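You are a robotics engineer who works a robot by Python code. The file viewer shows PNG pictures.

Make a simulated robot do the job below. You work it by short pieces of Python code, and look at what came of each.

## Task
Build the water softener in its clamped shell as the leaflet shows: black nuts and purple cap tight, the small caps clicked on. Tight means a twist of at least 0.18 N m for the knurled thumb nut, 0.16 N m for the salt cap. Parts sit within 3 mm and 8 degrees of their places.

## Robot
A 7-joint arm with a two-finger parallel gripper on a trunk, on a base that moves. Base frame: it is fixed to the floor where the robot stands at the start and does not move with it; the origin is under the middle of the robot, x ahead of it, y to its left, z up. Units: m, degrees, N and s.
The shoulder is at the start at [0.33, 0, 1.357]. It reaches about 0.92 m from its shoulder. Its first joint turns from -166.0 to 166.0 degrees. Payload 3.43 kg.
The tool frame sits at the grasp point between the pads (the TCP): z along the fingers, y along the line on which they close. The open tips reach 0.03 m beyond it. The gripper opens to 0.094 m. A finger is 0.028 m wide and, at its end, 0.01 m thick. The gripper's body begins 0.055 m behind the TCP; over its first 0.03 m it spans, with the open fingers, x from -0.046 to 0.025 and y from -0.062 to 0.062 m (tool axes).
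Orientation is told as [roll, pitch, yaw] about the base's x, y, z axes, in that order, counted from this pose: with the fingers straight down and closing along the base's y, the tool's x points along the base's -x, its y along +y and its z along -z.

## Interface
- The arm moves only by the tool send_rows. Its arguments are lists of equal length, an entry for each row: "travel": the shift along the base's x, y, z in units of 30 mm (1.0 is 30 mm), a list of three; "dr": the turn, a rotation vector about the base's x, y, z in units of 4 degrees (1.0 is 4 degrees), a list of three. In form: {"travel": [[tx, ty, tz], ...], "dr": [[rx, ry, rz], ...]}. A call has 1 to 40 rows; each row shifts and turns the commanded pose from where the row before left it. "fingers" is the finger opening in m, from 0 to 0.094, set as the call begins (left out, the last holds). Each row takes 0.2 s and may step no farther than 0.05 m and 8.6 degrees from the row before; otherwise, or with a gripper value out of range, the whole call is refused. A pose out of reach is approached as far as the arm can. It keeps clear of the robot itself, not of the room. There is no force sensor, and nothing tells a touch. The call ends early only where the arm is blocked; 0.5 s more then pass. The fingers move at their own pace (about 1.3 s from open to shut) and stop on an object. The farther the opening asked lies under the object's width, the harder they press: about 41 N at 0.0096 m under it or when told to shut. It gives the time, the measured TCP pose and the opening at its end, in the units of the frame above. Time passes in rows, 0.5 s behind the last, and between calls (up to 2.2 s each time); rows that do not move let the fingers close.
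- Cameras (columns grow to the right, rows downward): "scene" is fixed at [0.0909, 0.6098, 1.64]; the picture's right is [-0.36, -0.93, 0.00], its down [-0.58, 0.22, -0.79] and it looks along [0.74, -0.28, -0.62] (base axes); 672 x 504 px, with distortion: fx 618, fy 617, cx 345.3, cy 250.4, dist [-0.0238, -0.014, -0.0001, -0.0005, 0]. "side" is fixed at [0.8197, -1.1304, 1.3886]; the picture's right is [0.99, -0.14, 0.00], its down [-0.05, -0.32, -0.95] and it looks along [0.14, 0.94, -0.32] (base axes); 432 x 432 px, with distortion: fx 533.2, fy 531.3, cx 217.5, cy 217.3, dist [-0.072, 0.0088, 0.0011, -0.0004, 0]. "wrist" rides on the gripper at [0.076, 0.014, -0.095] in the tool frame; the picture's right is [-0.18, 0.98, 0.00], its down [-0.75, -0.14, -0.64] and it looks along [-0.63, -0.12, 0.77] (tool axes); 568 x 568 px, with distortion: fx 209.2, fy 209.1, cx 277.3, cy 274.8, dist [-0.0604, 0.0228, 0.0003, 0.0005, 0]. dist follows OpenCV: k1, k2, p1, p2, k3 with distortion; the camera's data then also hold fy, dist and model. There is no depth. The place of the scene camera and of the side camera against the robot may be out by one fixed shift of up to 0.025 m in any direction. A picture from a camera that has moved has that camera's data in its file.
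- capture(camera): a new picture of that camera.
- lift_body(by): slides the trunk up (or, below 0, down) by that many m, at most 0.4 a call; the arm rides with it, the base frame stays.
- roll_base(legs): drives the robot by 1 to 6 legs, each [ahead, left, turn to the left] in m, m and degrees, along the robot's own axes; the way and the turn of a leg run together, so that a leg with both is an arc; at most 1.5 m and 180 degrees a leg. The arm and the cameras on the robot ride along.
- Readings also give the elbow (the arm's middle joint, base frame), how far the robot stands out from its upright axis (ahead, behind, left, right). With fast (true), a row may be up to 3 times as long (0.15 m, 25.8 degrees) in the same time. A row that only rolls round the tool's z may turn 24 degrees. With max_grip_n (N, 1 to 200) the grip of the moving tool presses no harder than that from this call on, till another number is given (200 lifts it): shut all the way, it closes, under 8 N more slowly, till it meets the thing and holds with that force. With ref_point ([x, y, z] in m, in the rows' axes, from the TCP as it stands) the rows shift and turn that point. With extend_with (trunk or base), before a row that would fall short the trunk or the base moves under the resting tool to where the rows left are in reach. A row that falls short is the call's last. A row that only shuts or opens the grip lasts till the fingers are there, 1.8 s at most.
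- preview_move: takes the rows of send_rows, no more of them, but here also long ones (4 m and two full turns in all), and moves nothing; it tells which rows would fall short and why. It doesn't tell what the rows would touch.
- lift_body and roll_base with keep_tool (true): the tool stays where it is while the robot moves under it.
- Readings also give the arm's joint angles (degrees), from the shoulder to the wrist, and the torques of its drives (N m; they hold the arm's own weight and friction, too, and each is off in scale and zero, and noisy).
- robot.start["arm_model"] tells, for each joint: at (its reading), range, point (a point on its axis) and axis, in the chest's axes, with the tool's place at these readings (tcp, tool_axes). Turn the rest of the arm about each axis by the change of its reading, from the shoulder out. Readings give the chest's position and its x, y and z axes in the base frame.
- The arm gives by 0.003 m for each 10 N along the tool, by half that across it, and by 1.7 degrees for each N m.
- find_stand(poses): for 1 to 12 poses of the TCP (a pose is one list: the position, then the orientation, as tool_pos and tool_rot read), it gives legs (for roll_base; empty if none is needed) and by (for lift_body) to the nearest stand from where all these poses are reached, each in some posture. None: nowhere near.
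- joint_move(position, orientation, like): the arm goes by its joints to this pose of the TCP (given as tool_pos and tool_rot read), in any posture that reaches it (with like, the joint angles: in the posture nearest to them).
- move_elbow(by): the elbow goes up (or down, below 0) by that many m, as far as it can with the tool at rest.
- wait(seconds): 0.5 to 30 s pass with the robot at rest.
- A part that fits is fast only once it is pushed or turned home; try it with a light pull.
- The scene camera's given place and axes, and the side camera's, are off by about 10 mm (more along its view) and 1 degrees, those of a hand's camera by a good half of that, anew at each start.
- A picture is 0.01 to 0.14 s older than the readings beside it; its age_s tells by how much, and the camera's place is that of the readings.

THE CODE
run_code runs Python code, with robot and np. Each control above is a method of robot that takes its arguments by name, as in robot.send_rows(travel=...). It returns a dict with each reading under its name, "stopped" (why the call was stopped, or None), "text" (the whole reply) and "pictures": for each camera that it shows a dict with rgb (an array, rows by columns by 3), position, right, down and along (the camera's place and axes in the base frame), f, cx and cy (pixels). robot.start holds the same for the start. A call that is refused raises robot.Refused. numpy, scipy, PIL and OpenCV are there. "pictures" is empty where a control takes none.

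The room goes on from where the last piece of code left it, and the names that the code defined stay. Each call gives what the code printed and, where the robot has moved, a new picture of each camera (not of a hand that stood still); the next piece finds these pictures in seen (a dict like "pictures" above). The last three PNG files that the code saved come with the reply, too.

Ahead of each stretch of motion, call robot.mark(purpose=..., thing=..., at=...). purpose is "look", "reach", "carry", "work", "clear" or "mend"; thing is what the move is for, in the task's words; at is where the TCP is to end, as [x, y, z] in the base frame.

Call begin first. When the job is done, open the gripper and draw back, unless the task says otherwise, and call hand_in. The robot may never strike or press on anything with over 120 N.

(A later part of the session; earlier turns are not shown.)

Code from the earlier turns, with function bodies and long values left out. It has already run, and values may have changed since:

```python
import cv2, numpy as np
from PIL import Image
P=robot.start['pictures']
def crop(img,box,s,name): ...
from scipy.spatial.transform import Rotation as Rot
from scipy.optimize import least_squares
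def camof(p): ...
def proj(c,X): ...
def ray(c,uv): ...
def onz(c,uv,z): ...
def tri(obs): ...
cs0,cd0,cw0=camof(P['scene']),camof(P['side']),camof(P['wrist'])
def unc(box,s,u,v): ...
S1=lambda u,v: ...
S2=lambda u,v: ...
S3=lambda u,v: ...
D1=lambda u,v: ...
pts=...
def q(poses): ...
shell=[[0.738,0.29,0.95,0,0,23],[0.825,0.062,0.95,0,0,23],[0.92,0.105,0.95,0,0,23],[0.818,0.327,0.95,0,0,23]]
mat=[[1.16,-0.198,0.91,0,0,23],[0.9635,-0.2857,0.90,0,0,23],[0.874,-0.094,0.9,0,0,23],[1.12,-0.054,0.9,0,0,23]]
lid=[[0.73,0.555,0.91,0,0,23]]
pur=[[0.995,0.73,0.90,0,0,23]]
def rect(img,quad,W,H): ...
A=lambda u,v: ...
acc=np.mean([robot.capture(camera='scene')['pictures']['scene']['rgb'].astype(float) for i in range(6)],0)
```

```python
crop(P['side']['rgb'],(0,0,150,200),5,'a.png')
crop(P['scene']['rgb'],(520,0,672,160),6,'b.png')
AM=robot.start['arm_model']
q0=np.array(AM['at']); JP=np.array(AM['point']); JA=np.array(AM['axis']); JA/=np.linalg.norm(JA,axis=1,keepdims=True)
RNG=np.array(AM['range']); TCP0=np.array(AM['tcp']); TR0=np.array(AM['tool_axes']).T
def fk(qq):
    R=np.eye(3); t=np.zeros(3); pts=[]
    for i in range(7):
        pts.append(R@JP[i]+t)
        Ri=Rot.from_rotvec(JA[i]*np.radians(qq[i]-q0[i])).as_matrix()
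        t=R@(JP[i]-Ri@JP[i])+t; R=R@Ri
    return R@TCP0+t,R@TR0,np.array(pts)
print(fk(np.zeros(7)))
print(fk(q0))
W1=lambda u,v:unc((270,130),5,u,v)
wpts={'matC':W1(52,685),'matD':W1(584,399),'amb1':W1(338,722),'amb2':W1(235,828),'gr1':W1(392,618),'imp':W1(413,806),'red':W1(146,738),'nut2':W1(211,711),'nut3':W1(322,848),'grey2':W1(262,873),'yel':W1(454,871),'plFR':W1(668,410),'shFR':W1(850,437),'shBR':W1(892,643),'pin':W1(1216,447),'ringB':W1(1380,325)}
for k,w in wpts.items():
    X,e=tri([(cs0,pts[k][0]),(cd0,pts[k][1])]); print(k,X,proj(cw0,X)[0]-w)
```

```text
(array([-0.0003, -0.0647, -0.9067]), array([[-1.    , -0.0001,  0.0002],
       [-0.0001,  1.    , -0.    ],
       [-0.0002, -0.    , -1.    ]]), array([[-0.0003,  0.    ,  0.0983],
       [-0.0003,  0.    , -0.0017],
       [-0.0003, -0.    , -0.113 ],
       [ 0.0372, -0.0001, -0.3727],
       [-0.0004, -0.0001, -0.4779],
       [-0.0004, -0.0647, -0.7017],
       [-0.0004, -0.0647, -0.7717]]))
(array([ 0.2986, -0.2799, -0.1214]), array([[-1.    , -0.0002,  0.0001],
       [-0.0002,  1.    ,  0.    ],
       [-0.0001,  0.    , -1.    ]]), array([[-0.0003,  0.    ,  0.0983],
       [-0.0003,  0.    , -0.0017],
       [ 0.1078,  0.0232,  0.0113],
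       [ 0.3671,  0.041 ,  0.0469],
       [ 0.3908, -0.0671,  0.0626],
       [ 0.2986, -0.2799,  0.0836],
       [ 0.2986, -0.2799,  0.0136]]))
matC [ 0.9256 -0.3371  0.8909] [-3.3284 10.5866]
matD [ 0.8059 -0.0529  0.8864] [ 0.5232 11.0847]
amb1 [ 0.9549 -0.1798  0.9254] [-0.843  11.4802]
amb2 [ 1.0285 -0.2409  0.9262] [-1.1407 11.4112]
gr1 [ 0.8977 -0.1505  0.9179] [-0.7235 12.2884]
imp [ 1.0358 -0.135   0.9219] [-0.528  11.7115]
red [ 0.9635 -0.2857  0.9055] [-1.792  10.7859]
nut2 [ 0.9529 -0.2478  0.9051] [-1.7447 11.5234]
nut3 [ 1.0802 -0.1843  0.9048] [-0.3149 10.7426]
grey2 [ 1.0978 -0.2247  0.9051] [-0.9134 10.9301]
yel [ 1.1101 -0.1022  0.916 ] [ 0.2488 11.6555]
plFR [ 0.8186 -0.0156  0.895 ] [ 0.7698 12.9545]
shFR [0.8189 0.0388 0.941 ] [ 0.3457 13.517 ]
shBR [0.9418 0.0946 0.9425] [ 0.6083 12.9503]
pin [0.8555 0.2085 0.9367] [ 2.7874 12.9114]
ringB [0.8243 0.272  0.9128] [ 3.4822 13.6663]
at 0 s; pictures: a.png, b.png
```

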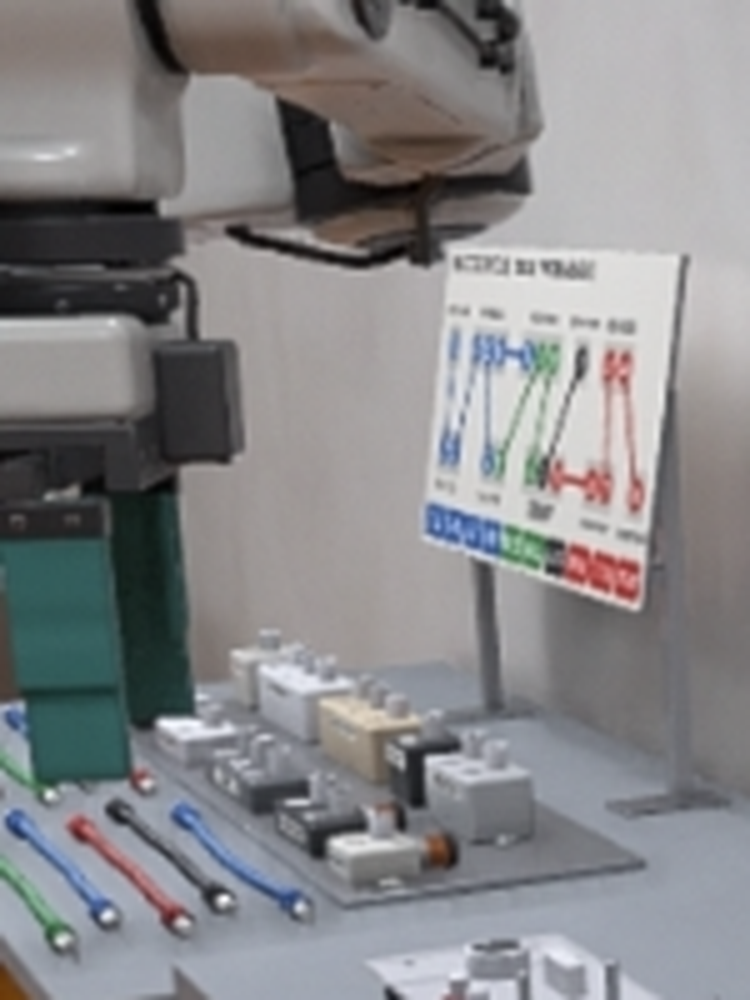

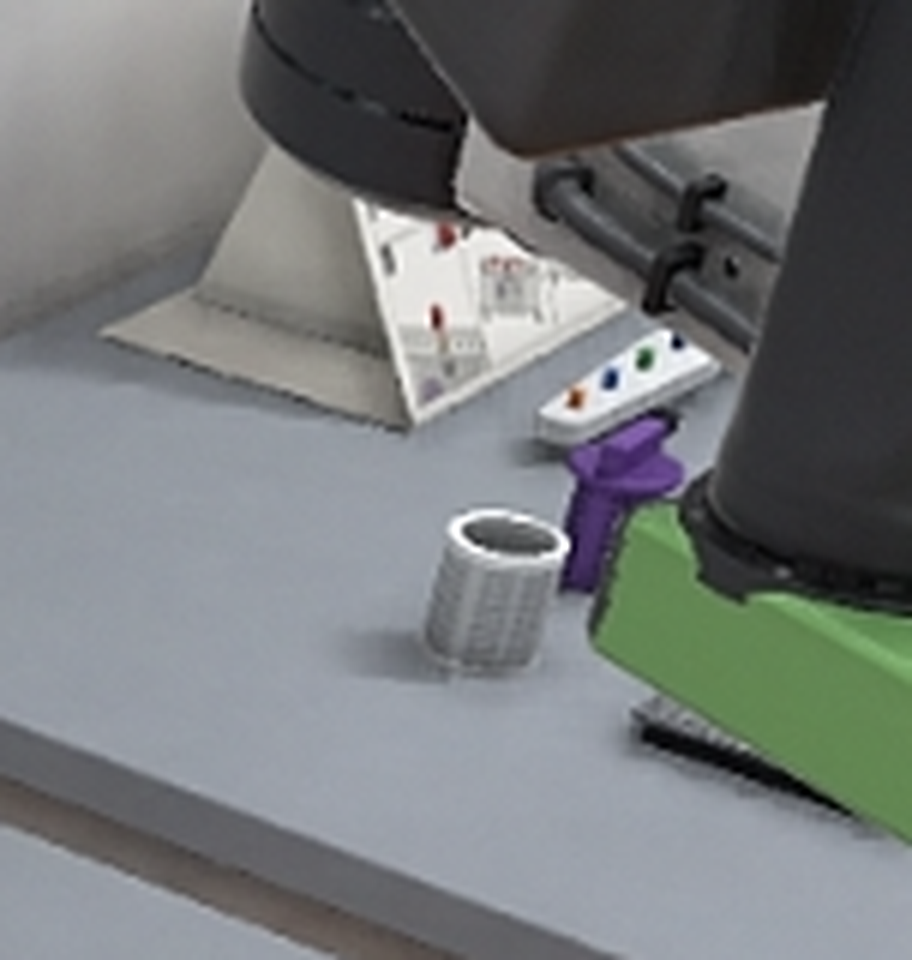

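```python
ch=np.array(robot.start['chest position'])
_,_,jp=fk(q0)
for i,p in enumerate(jp): print(i,p+ch,proj(cs0,p+ch),proj(cd0,p+ch))
print(proj(cs0,robot.start['tool_pos']),proj(cd0,robot.start['tool_pos']))
for z in [1.5,1.4,1.3,1.2,1.1,1.0,0.9]:
    print(z,proj(cs0,[0.33,0,z]),onz(cs0,[[618,106],[645,90],[575,20]],z))
```

```text
0 [0.3299 0.0002 1.4561] [[961.3189  88.057 ]] [[-122.7246    8.0561]]
1 [0.3299 0.0002 1.3561] [[898.1168 194.711 ]] [[-114.1631   61.6636]]
2 [0.438  0.0234 1.3691] [[781.6774 130.8187]] [[-54.6331  52.8441]]
3 [0.6973 0.0412 1.4047] [[600.4287  15.0901]] [[76.4975 32.1019]]
4 [ 0.721  -0.0669  1.4204] [[658.2373 -10.9495]] [[82.6481 22.4281]]
5 [ 0.6288 -0.2797  1.4414] [[840.2308 -20.9138]] [[3.2223 3.8745]]
6 [ 0.6288 -0.2797  1.3714] [[817.3035  32.4547]] [[ 8.2323 53.3036]]
[[778.027  121.4281]] [[ 17.6068 141.1247]]
1.5 [[991.2793  33.9101]] [[0.3221 0.3661 1.5   ]
 [0.3336 0.3373 1.5   ]
 [0.4486 0.2966 1.5   ]]
1.4 [[924.8201 150.517 ]] [[0.4872 0.1921 1.4   ]
 [0.507  0.1427 1.4   ]
 [0.7041 0.0729 1.4   ]]
1.3 [[866.6748 245.3767]] [[ 0.6524  0.018   1.3   ]
 [ 0.6804 -0.0519  1.3   ]
 [ 0.9595 -0.1508  1.3   ]]
1.2 [[817.4862 322.6711]] [[ 0.8175 -0.156   1.2   ]
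 [ 0.8538 -0.2465  1.2   ]
 [ 1.215  -0.3745  1.2   ]]
1.1 [[775.9947 386.3859]] [[ 0.9827 -0.3301  1.1   ]
 [ 1.0272 -0.4411  1.1   ]
 [ 1.4705 -0.5982  1.1   ]]
1.0 [[740.7785 439.6033]] [[ 1.1478 -0.5041  1.    ]
 [ 1.2005 -0.6357  1.    ]
 [ 1.726  -0.8219  1.    ]]
0.9 [[710.6258 484.6116]] [[ 1.3129 -0.6782  0.9   ]
 [ 1.3739 -0.8303  0.9   ]
 [ 1.9815 -1.0457  0.9   ]]
at 0 s; pictures: none, as the robot has not moved
```

```python
R0=np.diag([-1.,1,-1])
def Rtool(rpy): return Rot.from_euler('xyz',rpy,degrees=True).as_matrix()@R0
Rt=Rtool(robot.start['tool_rot']); pt=np.array(robot.start['tool_pos'])
print('cam in tool',Rt.T@(cw0['C']-pt), cw0['R']@Rt)
for y in (-1,1):
    for x in (-1,1):
        for t in (0.047,0.057):
            X=pt+Rt@np.array([x*0.014,y*t,0.03]); print(x,y,t,proj(cd0,X)[0],proj(cw0,X)[0])
crop(P['wrist']['rgb'],(110,190,480,400),4,'a.png')
crop(P['side']['rgb'],(0,80,70,170),12,'b.png')
```

```text
cam in tool [ 0.0766  0.0155 -0.0958] [[-0.1868  0.9824  0.0001]
 [-0.7528 -0.1431 -0.6425]
 [-0.6312 -0.1201  0.7663]]
-1 -1 0.047 [ 22.9002 166.3592] [219.7903 270.0292]
-1 -1 0.057 [ 21.5543 167.8927] [207.7587 271.9078]
1 -1 0.047 [  3.6863 167.0966] [205.4198 239.0099]
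1 -1 0.057 [  2.1089 168.6444] [192.1485 241.4436]
-1 1 0.047 [ 34.1661 153.5454] [343.7069 251.0213]
-1 1 0.057 [ 35.2346 152.3322] [357.7729 248.9018]
1 1 0.047 [ 16.889 154.167] [344.0969 214.9376]
1 1 0.057 [ 18.1411 152.9432] [359.9858 212.3315]
at 0 s; pictures: a.png, b.png
```

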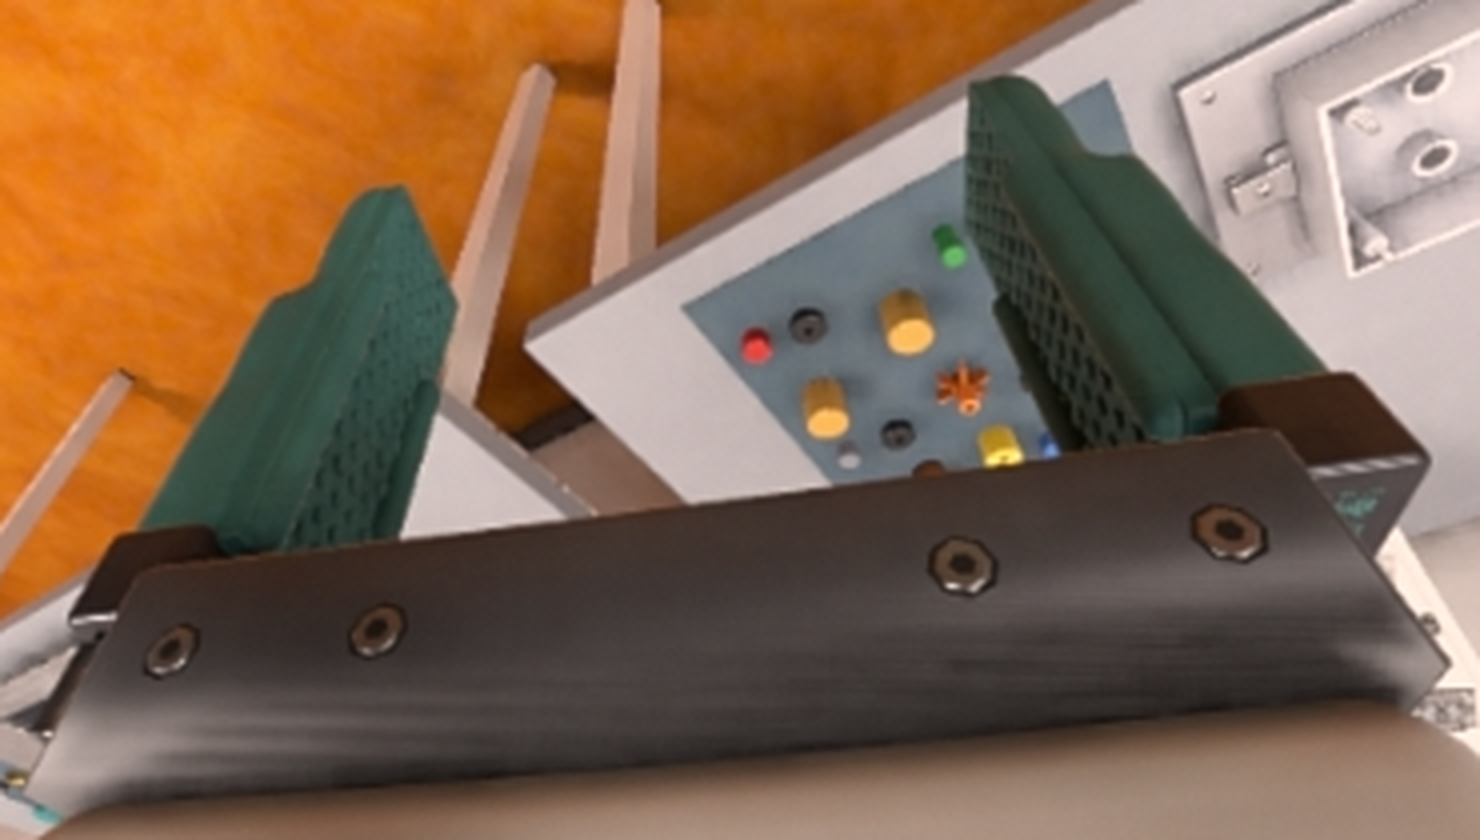

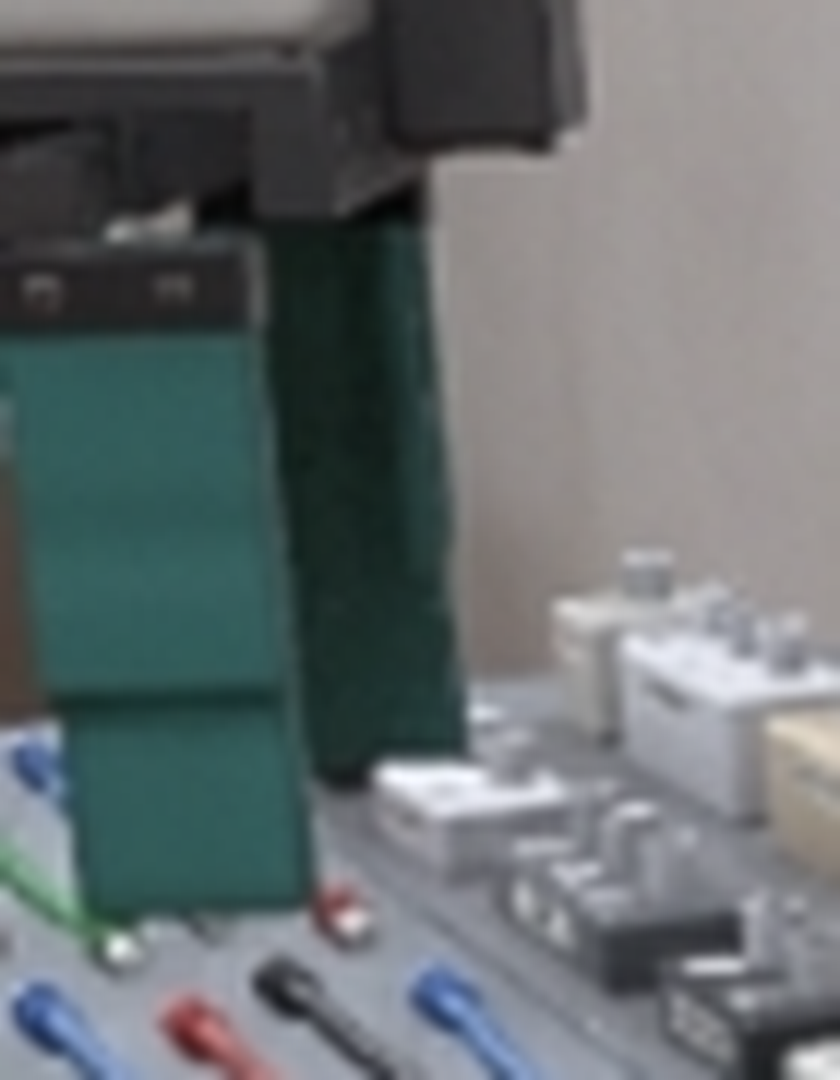

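```python
HE0=dict(t=Rt.T@(cw0['C']-pt),R=cw0['R']@Rt)
def adj(c,x):
    return dict(C=c['C']+x[:3],R=c['R']@Rot.from_rotvec(x[3:6]).as_matrix().T,K=c['K'],d=c['d'])
def wcam(p,R,x):
    Rc=HE0['R']@Rot.from_rotvec(x[3:6]).as_matrix().T
    return dict(C=p+R@(HE0['t']+x[:3]),R=Rc@R.T,K=cw0['K'],d=cw0['d'])
F1=lambda u,v:unc((110,190),4,u,v); F2=lambda u,v:unc((0,80),12,u,v)
fw=[([0.014,-0.047,0.03],F1(404,184)),([-0.014,-0.047,0.03],F1(459,300)),([0.014,0.047,0.03],F1(968,79))]
fd=[([0.014,-0.057,0.03],F2(82,917)),([-0.014,-0.057,0.03],F2(305,907)),([-0.014,0.047,0.03],F2(466,770))]
names=list(pts)
X0=np.array([tri([(cs0,pts[k][0]),(cd0,pts[k][1])])[0] for k in names])
lev=[['matA','matB','matC','matD'],['shFL','shFR','shBR','shBL'],['stFL','stFR','stBL','stBR'],['nut1','nut2','nut3','nut4'],['gr1','gr2'],['teal1','teal2'],['lidFL','lidBL'],['plFR','plFL']]
def res(x):
    w,s,d,sh=x[:6],x[6:12],x[12:18],x[18:21]; X=x[21:].reshape(-1,3)
    cs,cd,cw=adj(cs0,s),adj(cd0,d),wcam(pt,Rt,w)
    r=[w[:3]/0.004,w[3:]/0.008,(s[:3]-sh)/0.008,s[3:]/0.014,(d[:3]-sh)/0.008,d[3:]/0.014,sh/0.013]
    r.append((proj(cs,X)-np.array([pts[k][0] for k in names])).ravel()/0.4)
    r.append((proj(cd,X)-np.array([pts[k][1] for k in names])).ravel()/0.4)
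    for k,uv in wpts.items(): r.append((proj(cw,X[names.index(k)])[0]-uv)/0.4)
    for t,uv in fw: r.append((proj(cw,pt+Rt@t)[0]-uv)/1.0)
    for t,uv in fd: r.append((proj(cd,pt+Rt@t)[0]-uv)/1.0)
    for g in lev:
        z=np.array([X[names.index(k),2] for k in g]); r.append((z-z.mean())/0.0005)
    return np.concatenate(r)
sol=least_squares(res,np.r_[np.zeros(21),X0.ravel()],loss='soft_l1',x_scale=0.01)
x=sol.x; print(sol.cost,x[:6],x[6:12],x[12:18],x[18:21])
cov=np.linalg.inv(sol.jac.T@sol.jac); print(np.sqrt(np.diag(cov))[:27])
XB={k:x[21:].reshape(-1,3)[i] for i,k in enumerate(names)}
cs,cd=adj(cs0,x[6:12]),adj(cd0,x[12:18]); HEX=x[:6].copy()
O=np.mean([XB[k] for k in ['stFL','stFR','stBL','stBR']],0)
e=(XB['stFL']+XB['stBL']-XB['stFR']-XB['stBR']); th=np.degrees(np.arctan2(e[1],e[0]))-90; print(O,th)
def Rz(a): return Rot.from_euler('z',a,degrees=True).as_matrix()
for k in names: print(k,XB[k],Rz(-th)@(XB[k]-O*[1,1,0]))
```

```text
21.832331335420655 [-0.0012 -0.0047 -0.0001 -0.0024 -0.0105  0.0025] [ 0.0028 -0.0092 -0.0191  0.0067  0.0125  0.0022] [ 0.0024 -0.0106 -0.0166  0.0007  0.0007  0.0089] [ 0.0022 -0.0085 -0.0158]
[0.0008 0.0009 0.0012 0.004  0.0037 0.0048 0.0053 0.0068 0.006  0.0031 0.0032 0.0046 0.0041 0.0066 0.0029 0.0022 0.0025 0.0044 0.0055 0.0066 0.0065 0.0042
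 0.0037 0.0029 0.0047 0.0034 0.0029]
[0.8139 0.198  0.9354] 23.46563756195586
matA [1.0969 0.0818 0.8623] [ 0.2133 -0.2193  0.8623]
matB [ 1.219  -0.2006  0.8625] [ 0.2128 -0.5269  0.8625]
matC [ 0.9193 -0.3315  0.8625] [-0.1142 -0.5277  0.8625]
matD [ 0.7967 -0.0494  0.8624] [-0.1144 -0.22    0.8624]
teal1 [ 1.0667 -0.0132  0.892 ] [ 0.1478 -0.2944  0.892 ]
teal2 [ 0.9163 -0.0774  0.892 ] [-0.0158 -0.2934  0.892 ]
amb1 [ 0.9472 -0.1754  0.8992] [-0.0264 -0.3955  0.8992]
amb2 [ 1.0218 -0.2366  0.8987] [ 0.0176 -0.4814  0.8987]
yel [ 1.1022 -0.0986  0.889 ] [ 0.1463 -0.3868  0.889 ]
imp [ 1.0279 -0.1306  0.8954] [ 0.0654 -0.3866  0.8954]
gr1 [ 0.8891 -0.1458  0.8919] [-0.068  -0.3453  0.8919]
gr2 [ 1.1537 -0.1941  0.8917] [ 0.1555 -0.495   0.8917]
coil1 [ 0.9898 -0.0378  0.8892] [ 0.0674 -0.2863  0.8892]
coil2 [ 1.1347 -0.1526  0.8887] [ 0.1546 -0.4494  0.8887]
nut1 [ 0.8648 -0.0901  0.8779] [-0.0681 -0.2845  0.8779]
nut2 [ 0.9455 -0.2428  0.8778] [-0.0548 -0.4567  0.8778]
nut3 [ 1.0732 -0.1806  0.8777] [ 0.0871 -0.4505  0.8777]
nut4 [ 1.0313 -0.0724  0.8779] [ 0.0917 -0.3346  0.8779]
grey1 [ 0.9818 -0.0914  0.8778] [ 0.0387 -0.3322  0.8778]
grey2 [ 1.0913 -0.2205  0.8771] [ 0.0878 -0.4944  0.8771]
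red [ 0.957  -0.2811  0.8779] [-0.0596 -0.4964  0.8779]
blue [ 1.1125 -0.0508  0.8786] [ 0.1748 -0.3471  0.8786]
shFL [0.6969 0.2966 0.9189] [-0.0681  0.137   0.9189]
shFR [0.8072 0.0429 0.919 ] [-0.068  -0.1395  0.919 ]
shBR [0.9308 0.0985 0.9192] [ 0.0676 -0.1378  0.9192]
shBL [0.8206 0.3519 0.9192] [0.0674 0.1385 0.9192]
stFL [0.7255 0.2916 0.9354] [-0.0438  0.121   0.9354]
stFR [0.8149 0.0652 0.9354] [-0.052  -0.1222  0.9354]
stBL [0.8055 0.3275 0.9354] [0.0438 0.1222 0.9354]
stBR [0.9098 0.1076 0.9355] [ 0.052  -0.1211  0.9355]
pin [0.8444 0.2104 0.915 ] [ 0.0329 -0.0007  0.915 ]
plFR [ 0.8084 -0.0119  0.871 ] [-0.0887 -0.1903  0.871 ]
plFL [0.6586 0.334  0.8711] [-0.0883  0.1866  0.8711]
ringB [0.8124 0.2731 0.8913] [0.0285 0.0695 0.8913]
post1 [0.7411 0.4892 0.9151] [0.0492 0.2961 0.9151]
post2 [0.6875 0.4663 0.9159] [-0.0092  0.2965  0.9159]
lidFL [0.5659 0.6443 0.8774] [-0.0498  0.5082  0.8774]
lidBL [0.6951 0.7003 0.8772] [0.091  0.5081 0.8772]
neck [0.6594 0.6025 0.8966] [0.0193 0.4326 0.8966]
purple [0.979  0.7274 0.8782] [0.3622 0.4199 0.8782]
at 0 s; pictures: none, as the robot has not moved
```

```python
TH=23.5
O2=np.array([O[0],O[1],0.])
def T2B(a): return O2+np.asarray(a,float)@Rz(TH).T
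def B2T(p): return (np.asarray(p,float)-O2)@Rz(TH)
goal=T2B([-0.63,-0.12,0]); st=robot.start['robot x, y, heading']
dth=np.radians(TH-st[2]); dxy=(Rz(-st[2])@(goal-[st[0],st[1],0]))[:2]
V=np.array([[np.sin(dth),-(1-np.cos(dth))],[1-np.cos(dth),np.sin(dth)]])/dth
leg=np.linalg.solve(V,dxy); print(goal,leg)
VIEWS=[dict(p=pt,R=Rt,rgb=P['wrist']['rgb'],pic=P['wrist'],w=robot.start['width'])]
at=goal+Rz(TH)@np.array([0.631,-0.277,1.239])
robot.mark(purpose='reach',thing='teal basket on the parts mat',at=[float(v) for v in at])
r=robot.roll_base(legs=[[float(leg[0]),float(leg[1]),float(np.degrees(dth))]])
print(r['text'])
```

```text
[ 0.284  -0.1633  0.    ] [ 0.2494 -0.2187]
clock: 2.8
tool_pos: [0.9782, -0.1721, 1.24]
tool_rot: [0.0, 0.1, 23.3]
width: 0.0941
joint angles: [-12.1, 96.7, 81.9, 108.4, -99.0, -95.4, -97.2]
joint torques: [0.35, 12.65, -14.3, -0.55, -1.13, 0.03, -0.07]
elbow: [0.9124, 0.1511, 1.4059]
trunk travel left (down, up): [-0.552, 0.058]
robot x, y, heading: [0.2894, -0.1638, 23.3]
stands out: [0.777, 0.45, 0.315, 0.342]
chest position: [0.5923, -0.0326, 1.3593]
chest axes: [[0.9182, 0.396, -0.0002], [-0.396, 0.9182, -0.0001], [0.0002, 0.0002, 1.0]]
at 3 s; pictures: scene, wrist, side
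```

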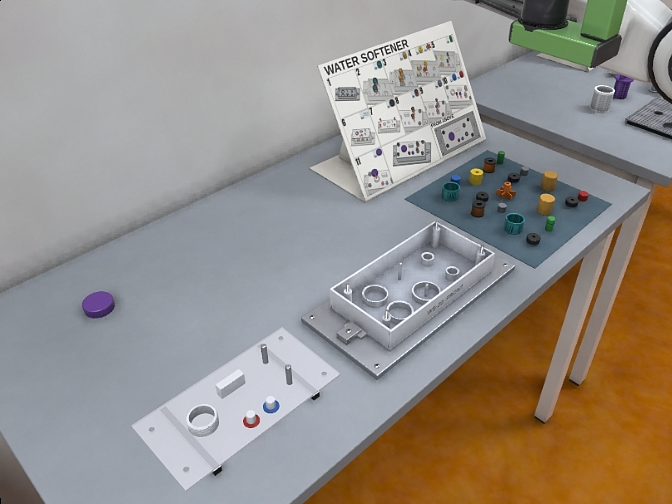

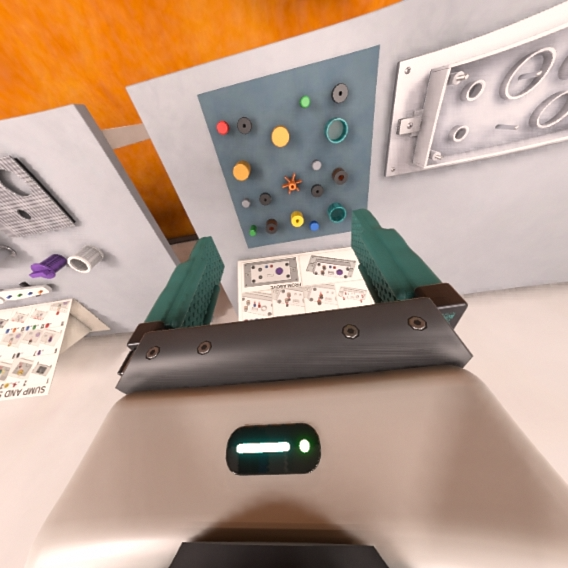

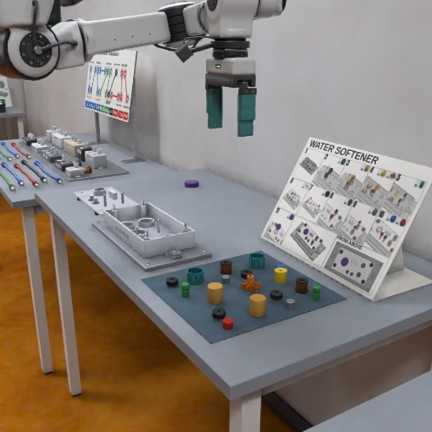

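```python
def addview(r,pic=None):
    if pic is None: pic=robot.capture(camera='wrist')['pictures']['wrist']
    c=camof(pic); R=c['R'].T@HE0['R']; p=c['C']-R@HE0['t']
    v=dict(p=np.array(r['tool_pos']),R=R,rgb=pic['rgb'],pic=pic,w=r['width'],p2=p,rot=r['tool_rot'],q=r['joint angles'])
    VIEWS.append(v); return v
v=addview(r,seen['wrist']); print(v['p'],v['p2'],Rot.from_matrix(v['R']@R0).as_euler('xyz',degrees=True))
r2=robot.capture(camera='wrist'); print(r2['text']); print({a:b for a,b in r2['pictures']['wrist'].items() if a!='rgb'})
print(proj(cs,r['tool_pos']),proj(cs,r['elbow']),proj(cd,r['elbow']),proj(cs,r['chest position']),proj(cd,r['chest position']))
crop(seen['scene']['rgb'],(460,0,672,140),6,'a.png')
crop(seen['side']['rgb'],(0,0,300,150),5,'b.png')
crop(seen['wrist']['rgb'],(190,30,400,330),5,'c.png')
```

```text
[ 0.9782 -0.1721  1.24  ] [ 0.9787 -0.1719  1.2386] [-0.1202  0.013  23.5358]
taken
{'position': array([ 0.9022, -0.188 ,  1.3344]), 'right': array([-0.221 ,  0.9753, -0.0022]), 'down': array([0.7469, 0.1707, 0.6426]), 'along': array([ 0.6271,  0.1404, -0.7661]), 'f': 209.2, 'cx': 277.3, 'cy': 274.8, 'fy': 209.1, 'dist': array([-0.0604,  0.0228,  0.0003,  0.0005,  0.    ]), 'model': 'radial', 'age_s': 0.036}
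[[572.8862  29.7244]] [[437.3028 -45.5736]] [[180.8986  24.5266]] [[704.4434  50.5468]] [[23.1382 48.304 ]]
at 3 s; pictures: a.png, b.png, c.png
```

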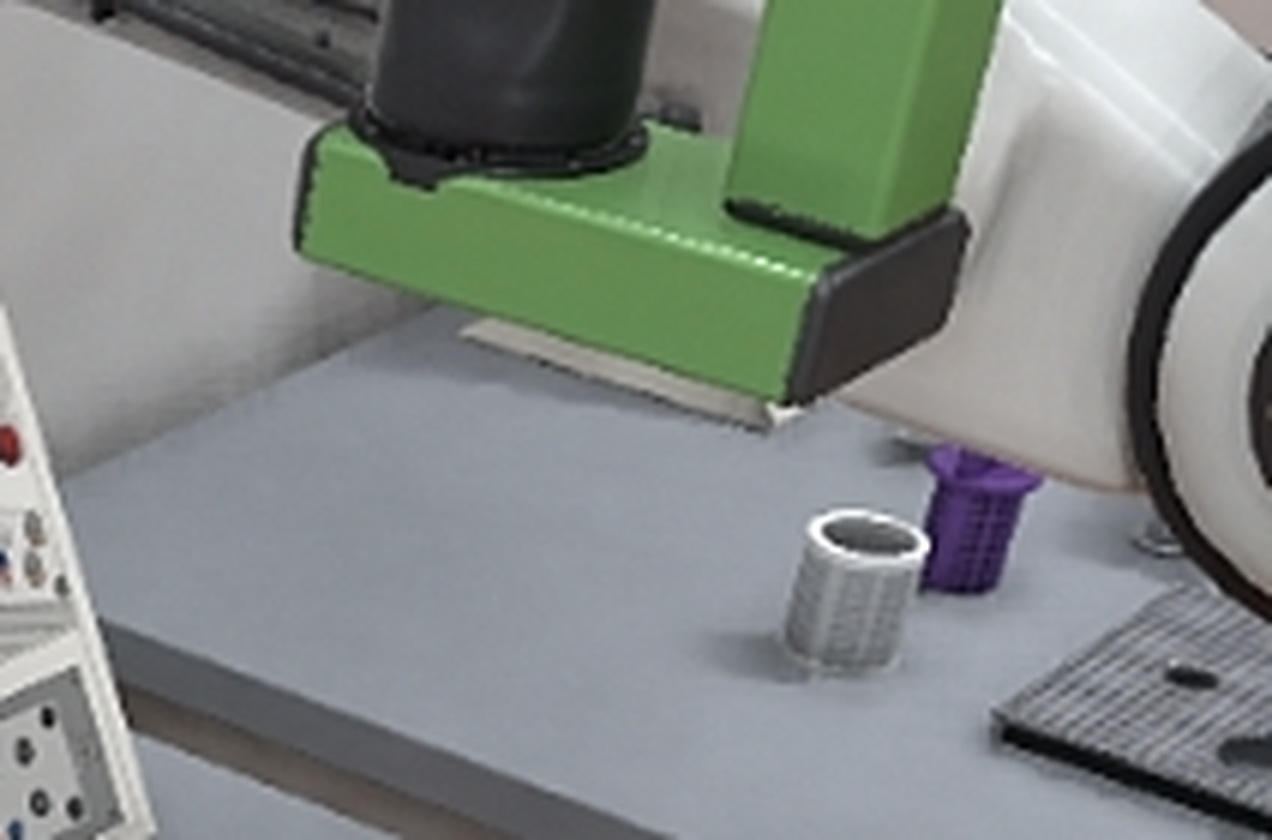

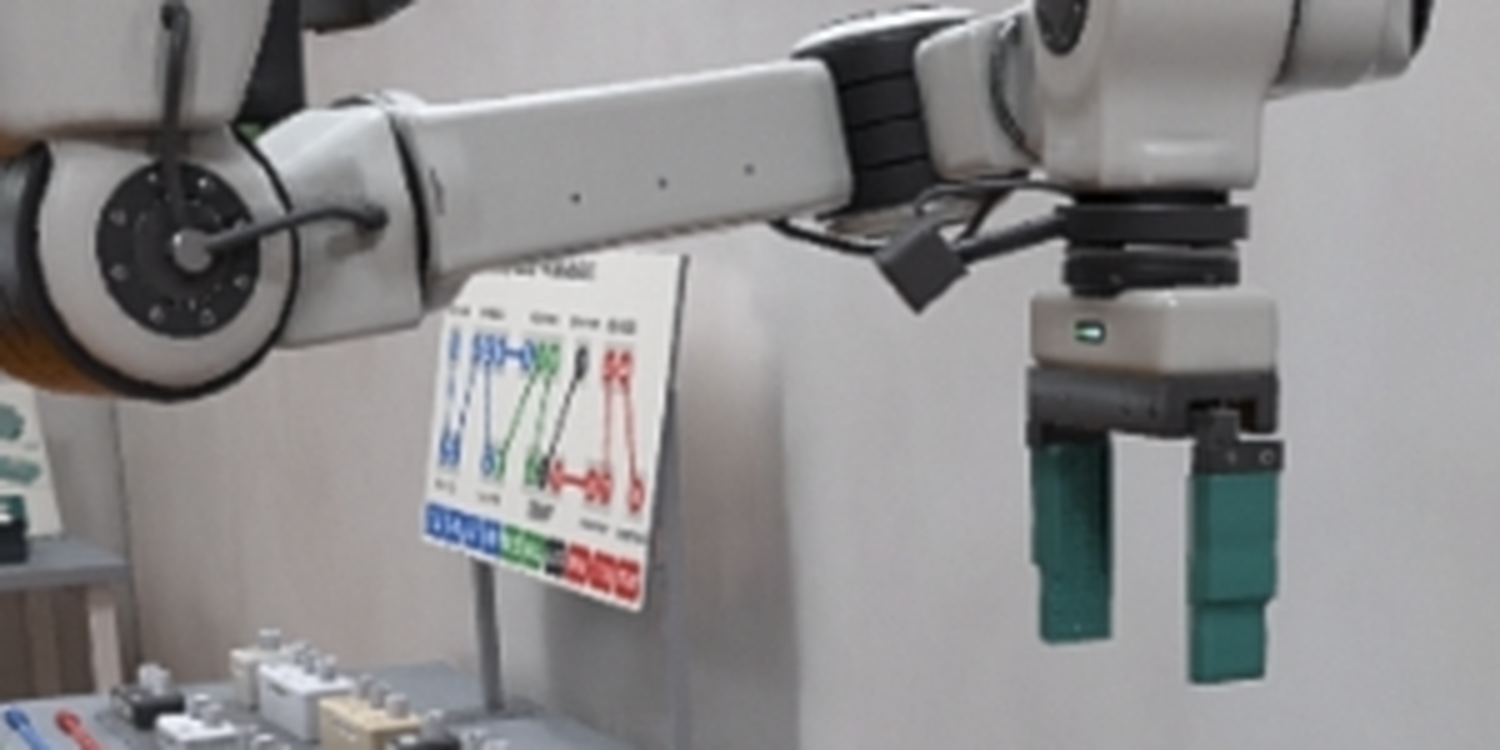

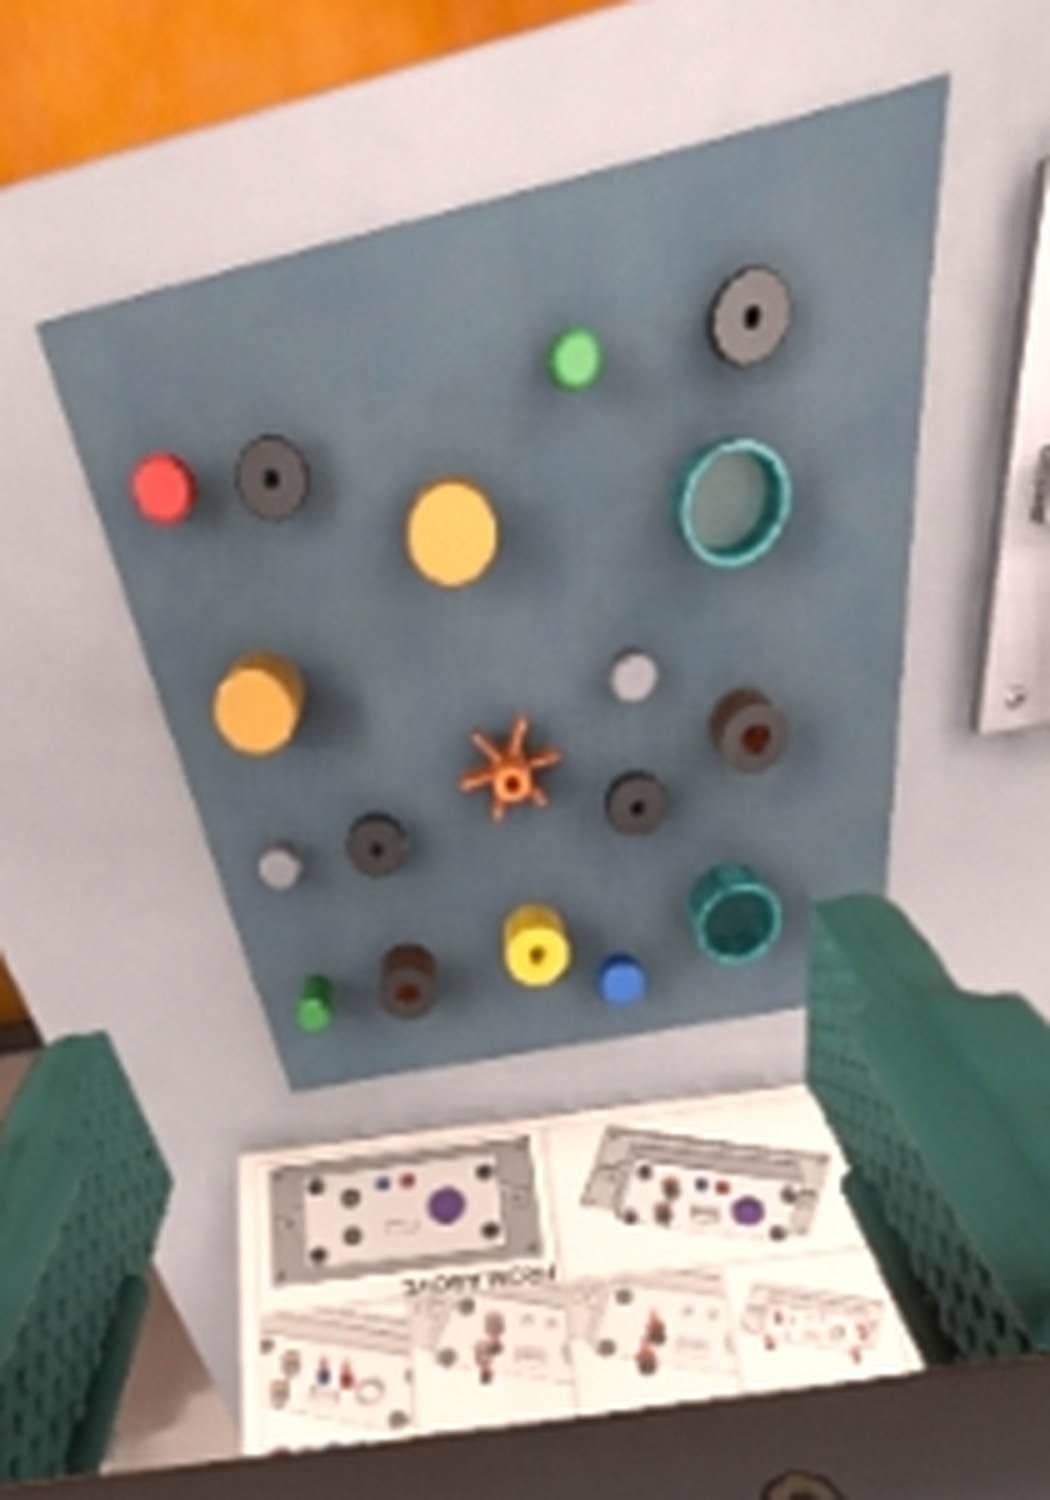

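```python
def inrobot(c,st):
    R=Rz(st[2]); t=np.array([st[0],st[1],0])
    return dict(C=R.T@(c['C']-t),R=c['R']@R,K=c['K'],d=c['d'])
print(tri([(inrobot(cs,robot.start['robot x, y, heading']),unc((520,0),6,592,635)),(inrobot(cs,r['robot x, y, heading']),unc((460,0),6,297,252))]))
SC1=seen['scene']['rgb']; SD1=seen['side']['rgb']
crop(seen['wrist']['rgb'],(368,10,568,190),7,'a.png')
crop(seen['side']['rgb'],(195,70,265,145),14,'b.png')
```

```text
(array([0.455 , 0.2232, 1.3936]), [array([-0. ,  1.9]), array([-0.3, -1.5])])
at 3 s; pictures: a.png, b.png
```

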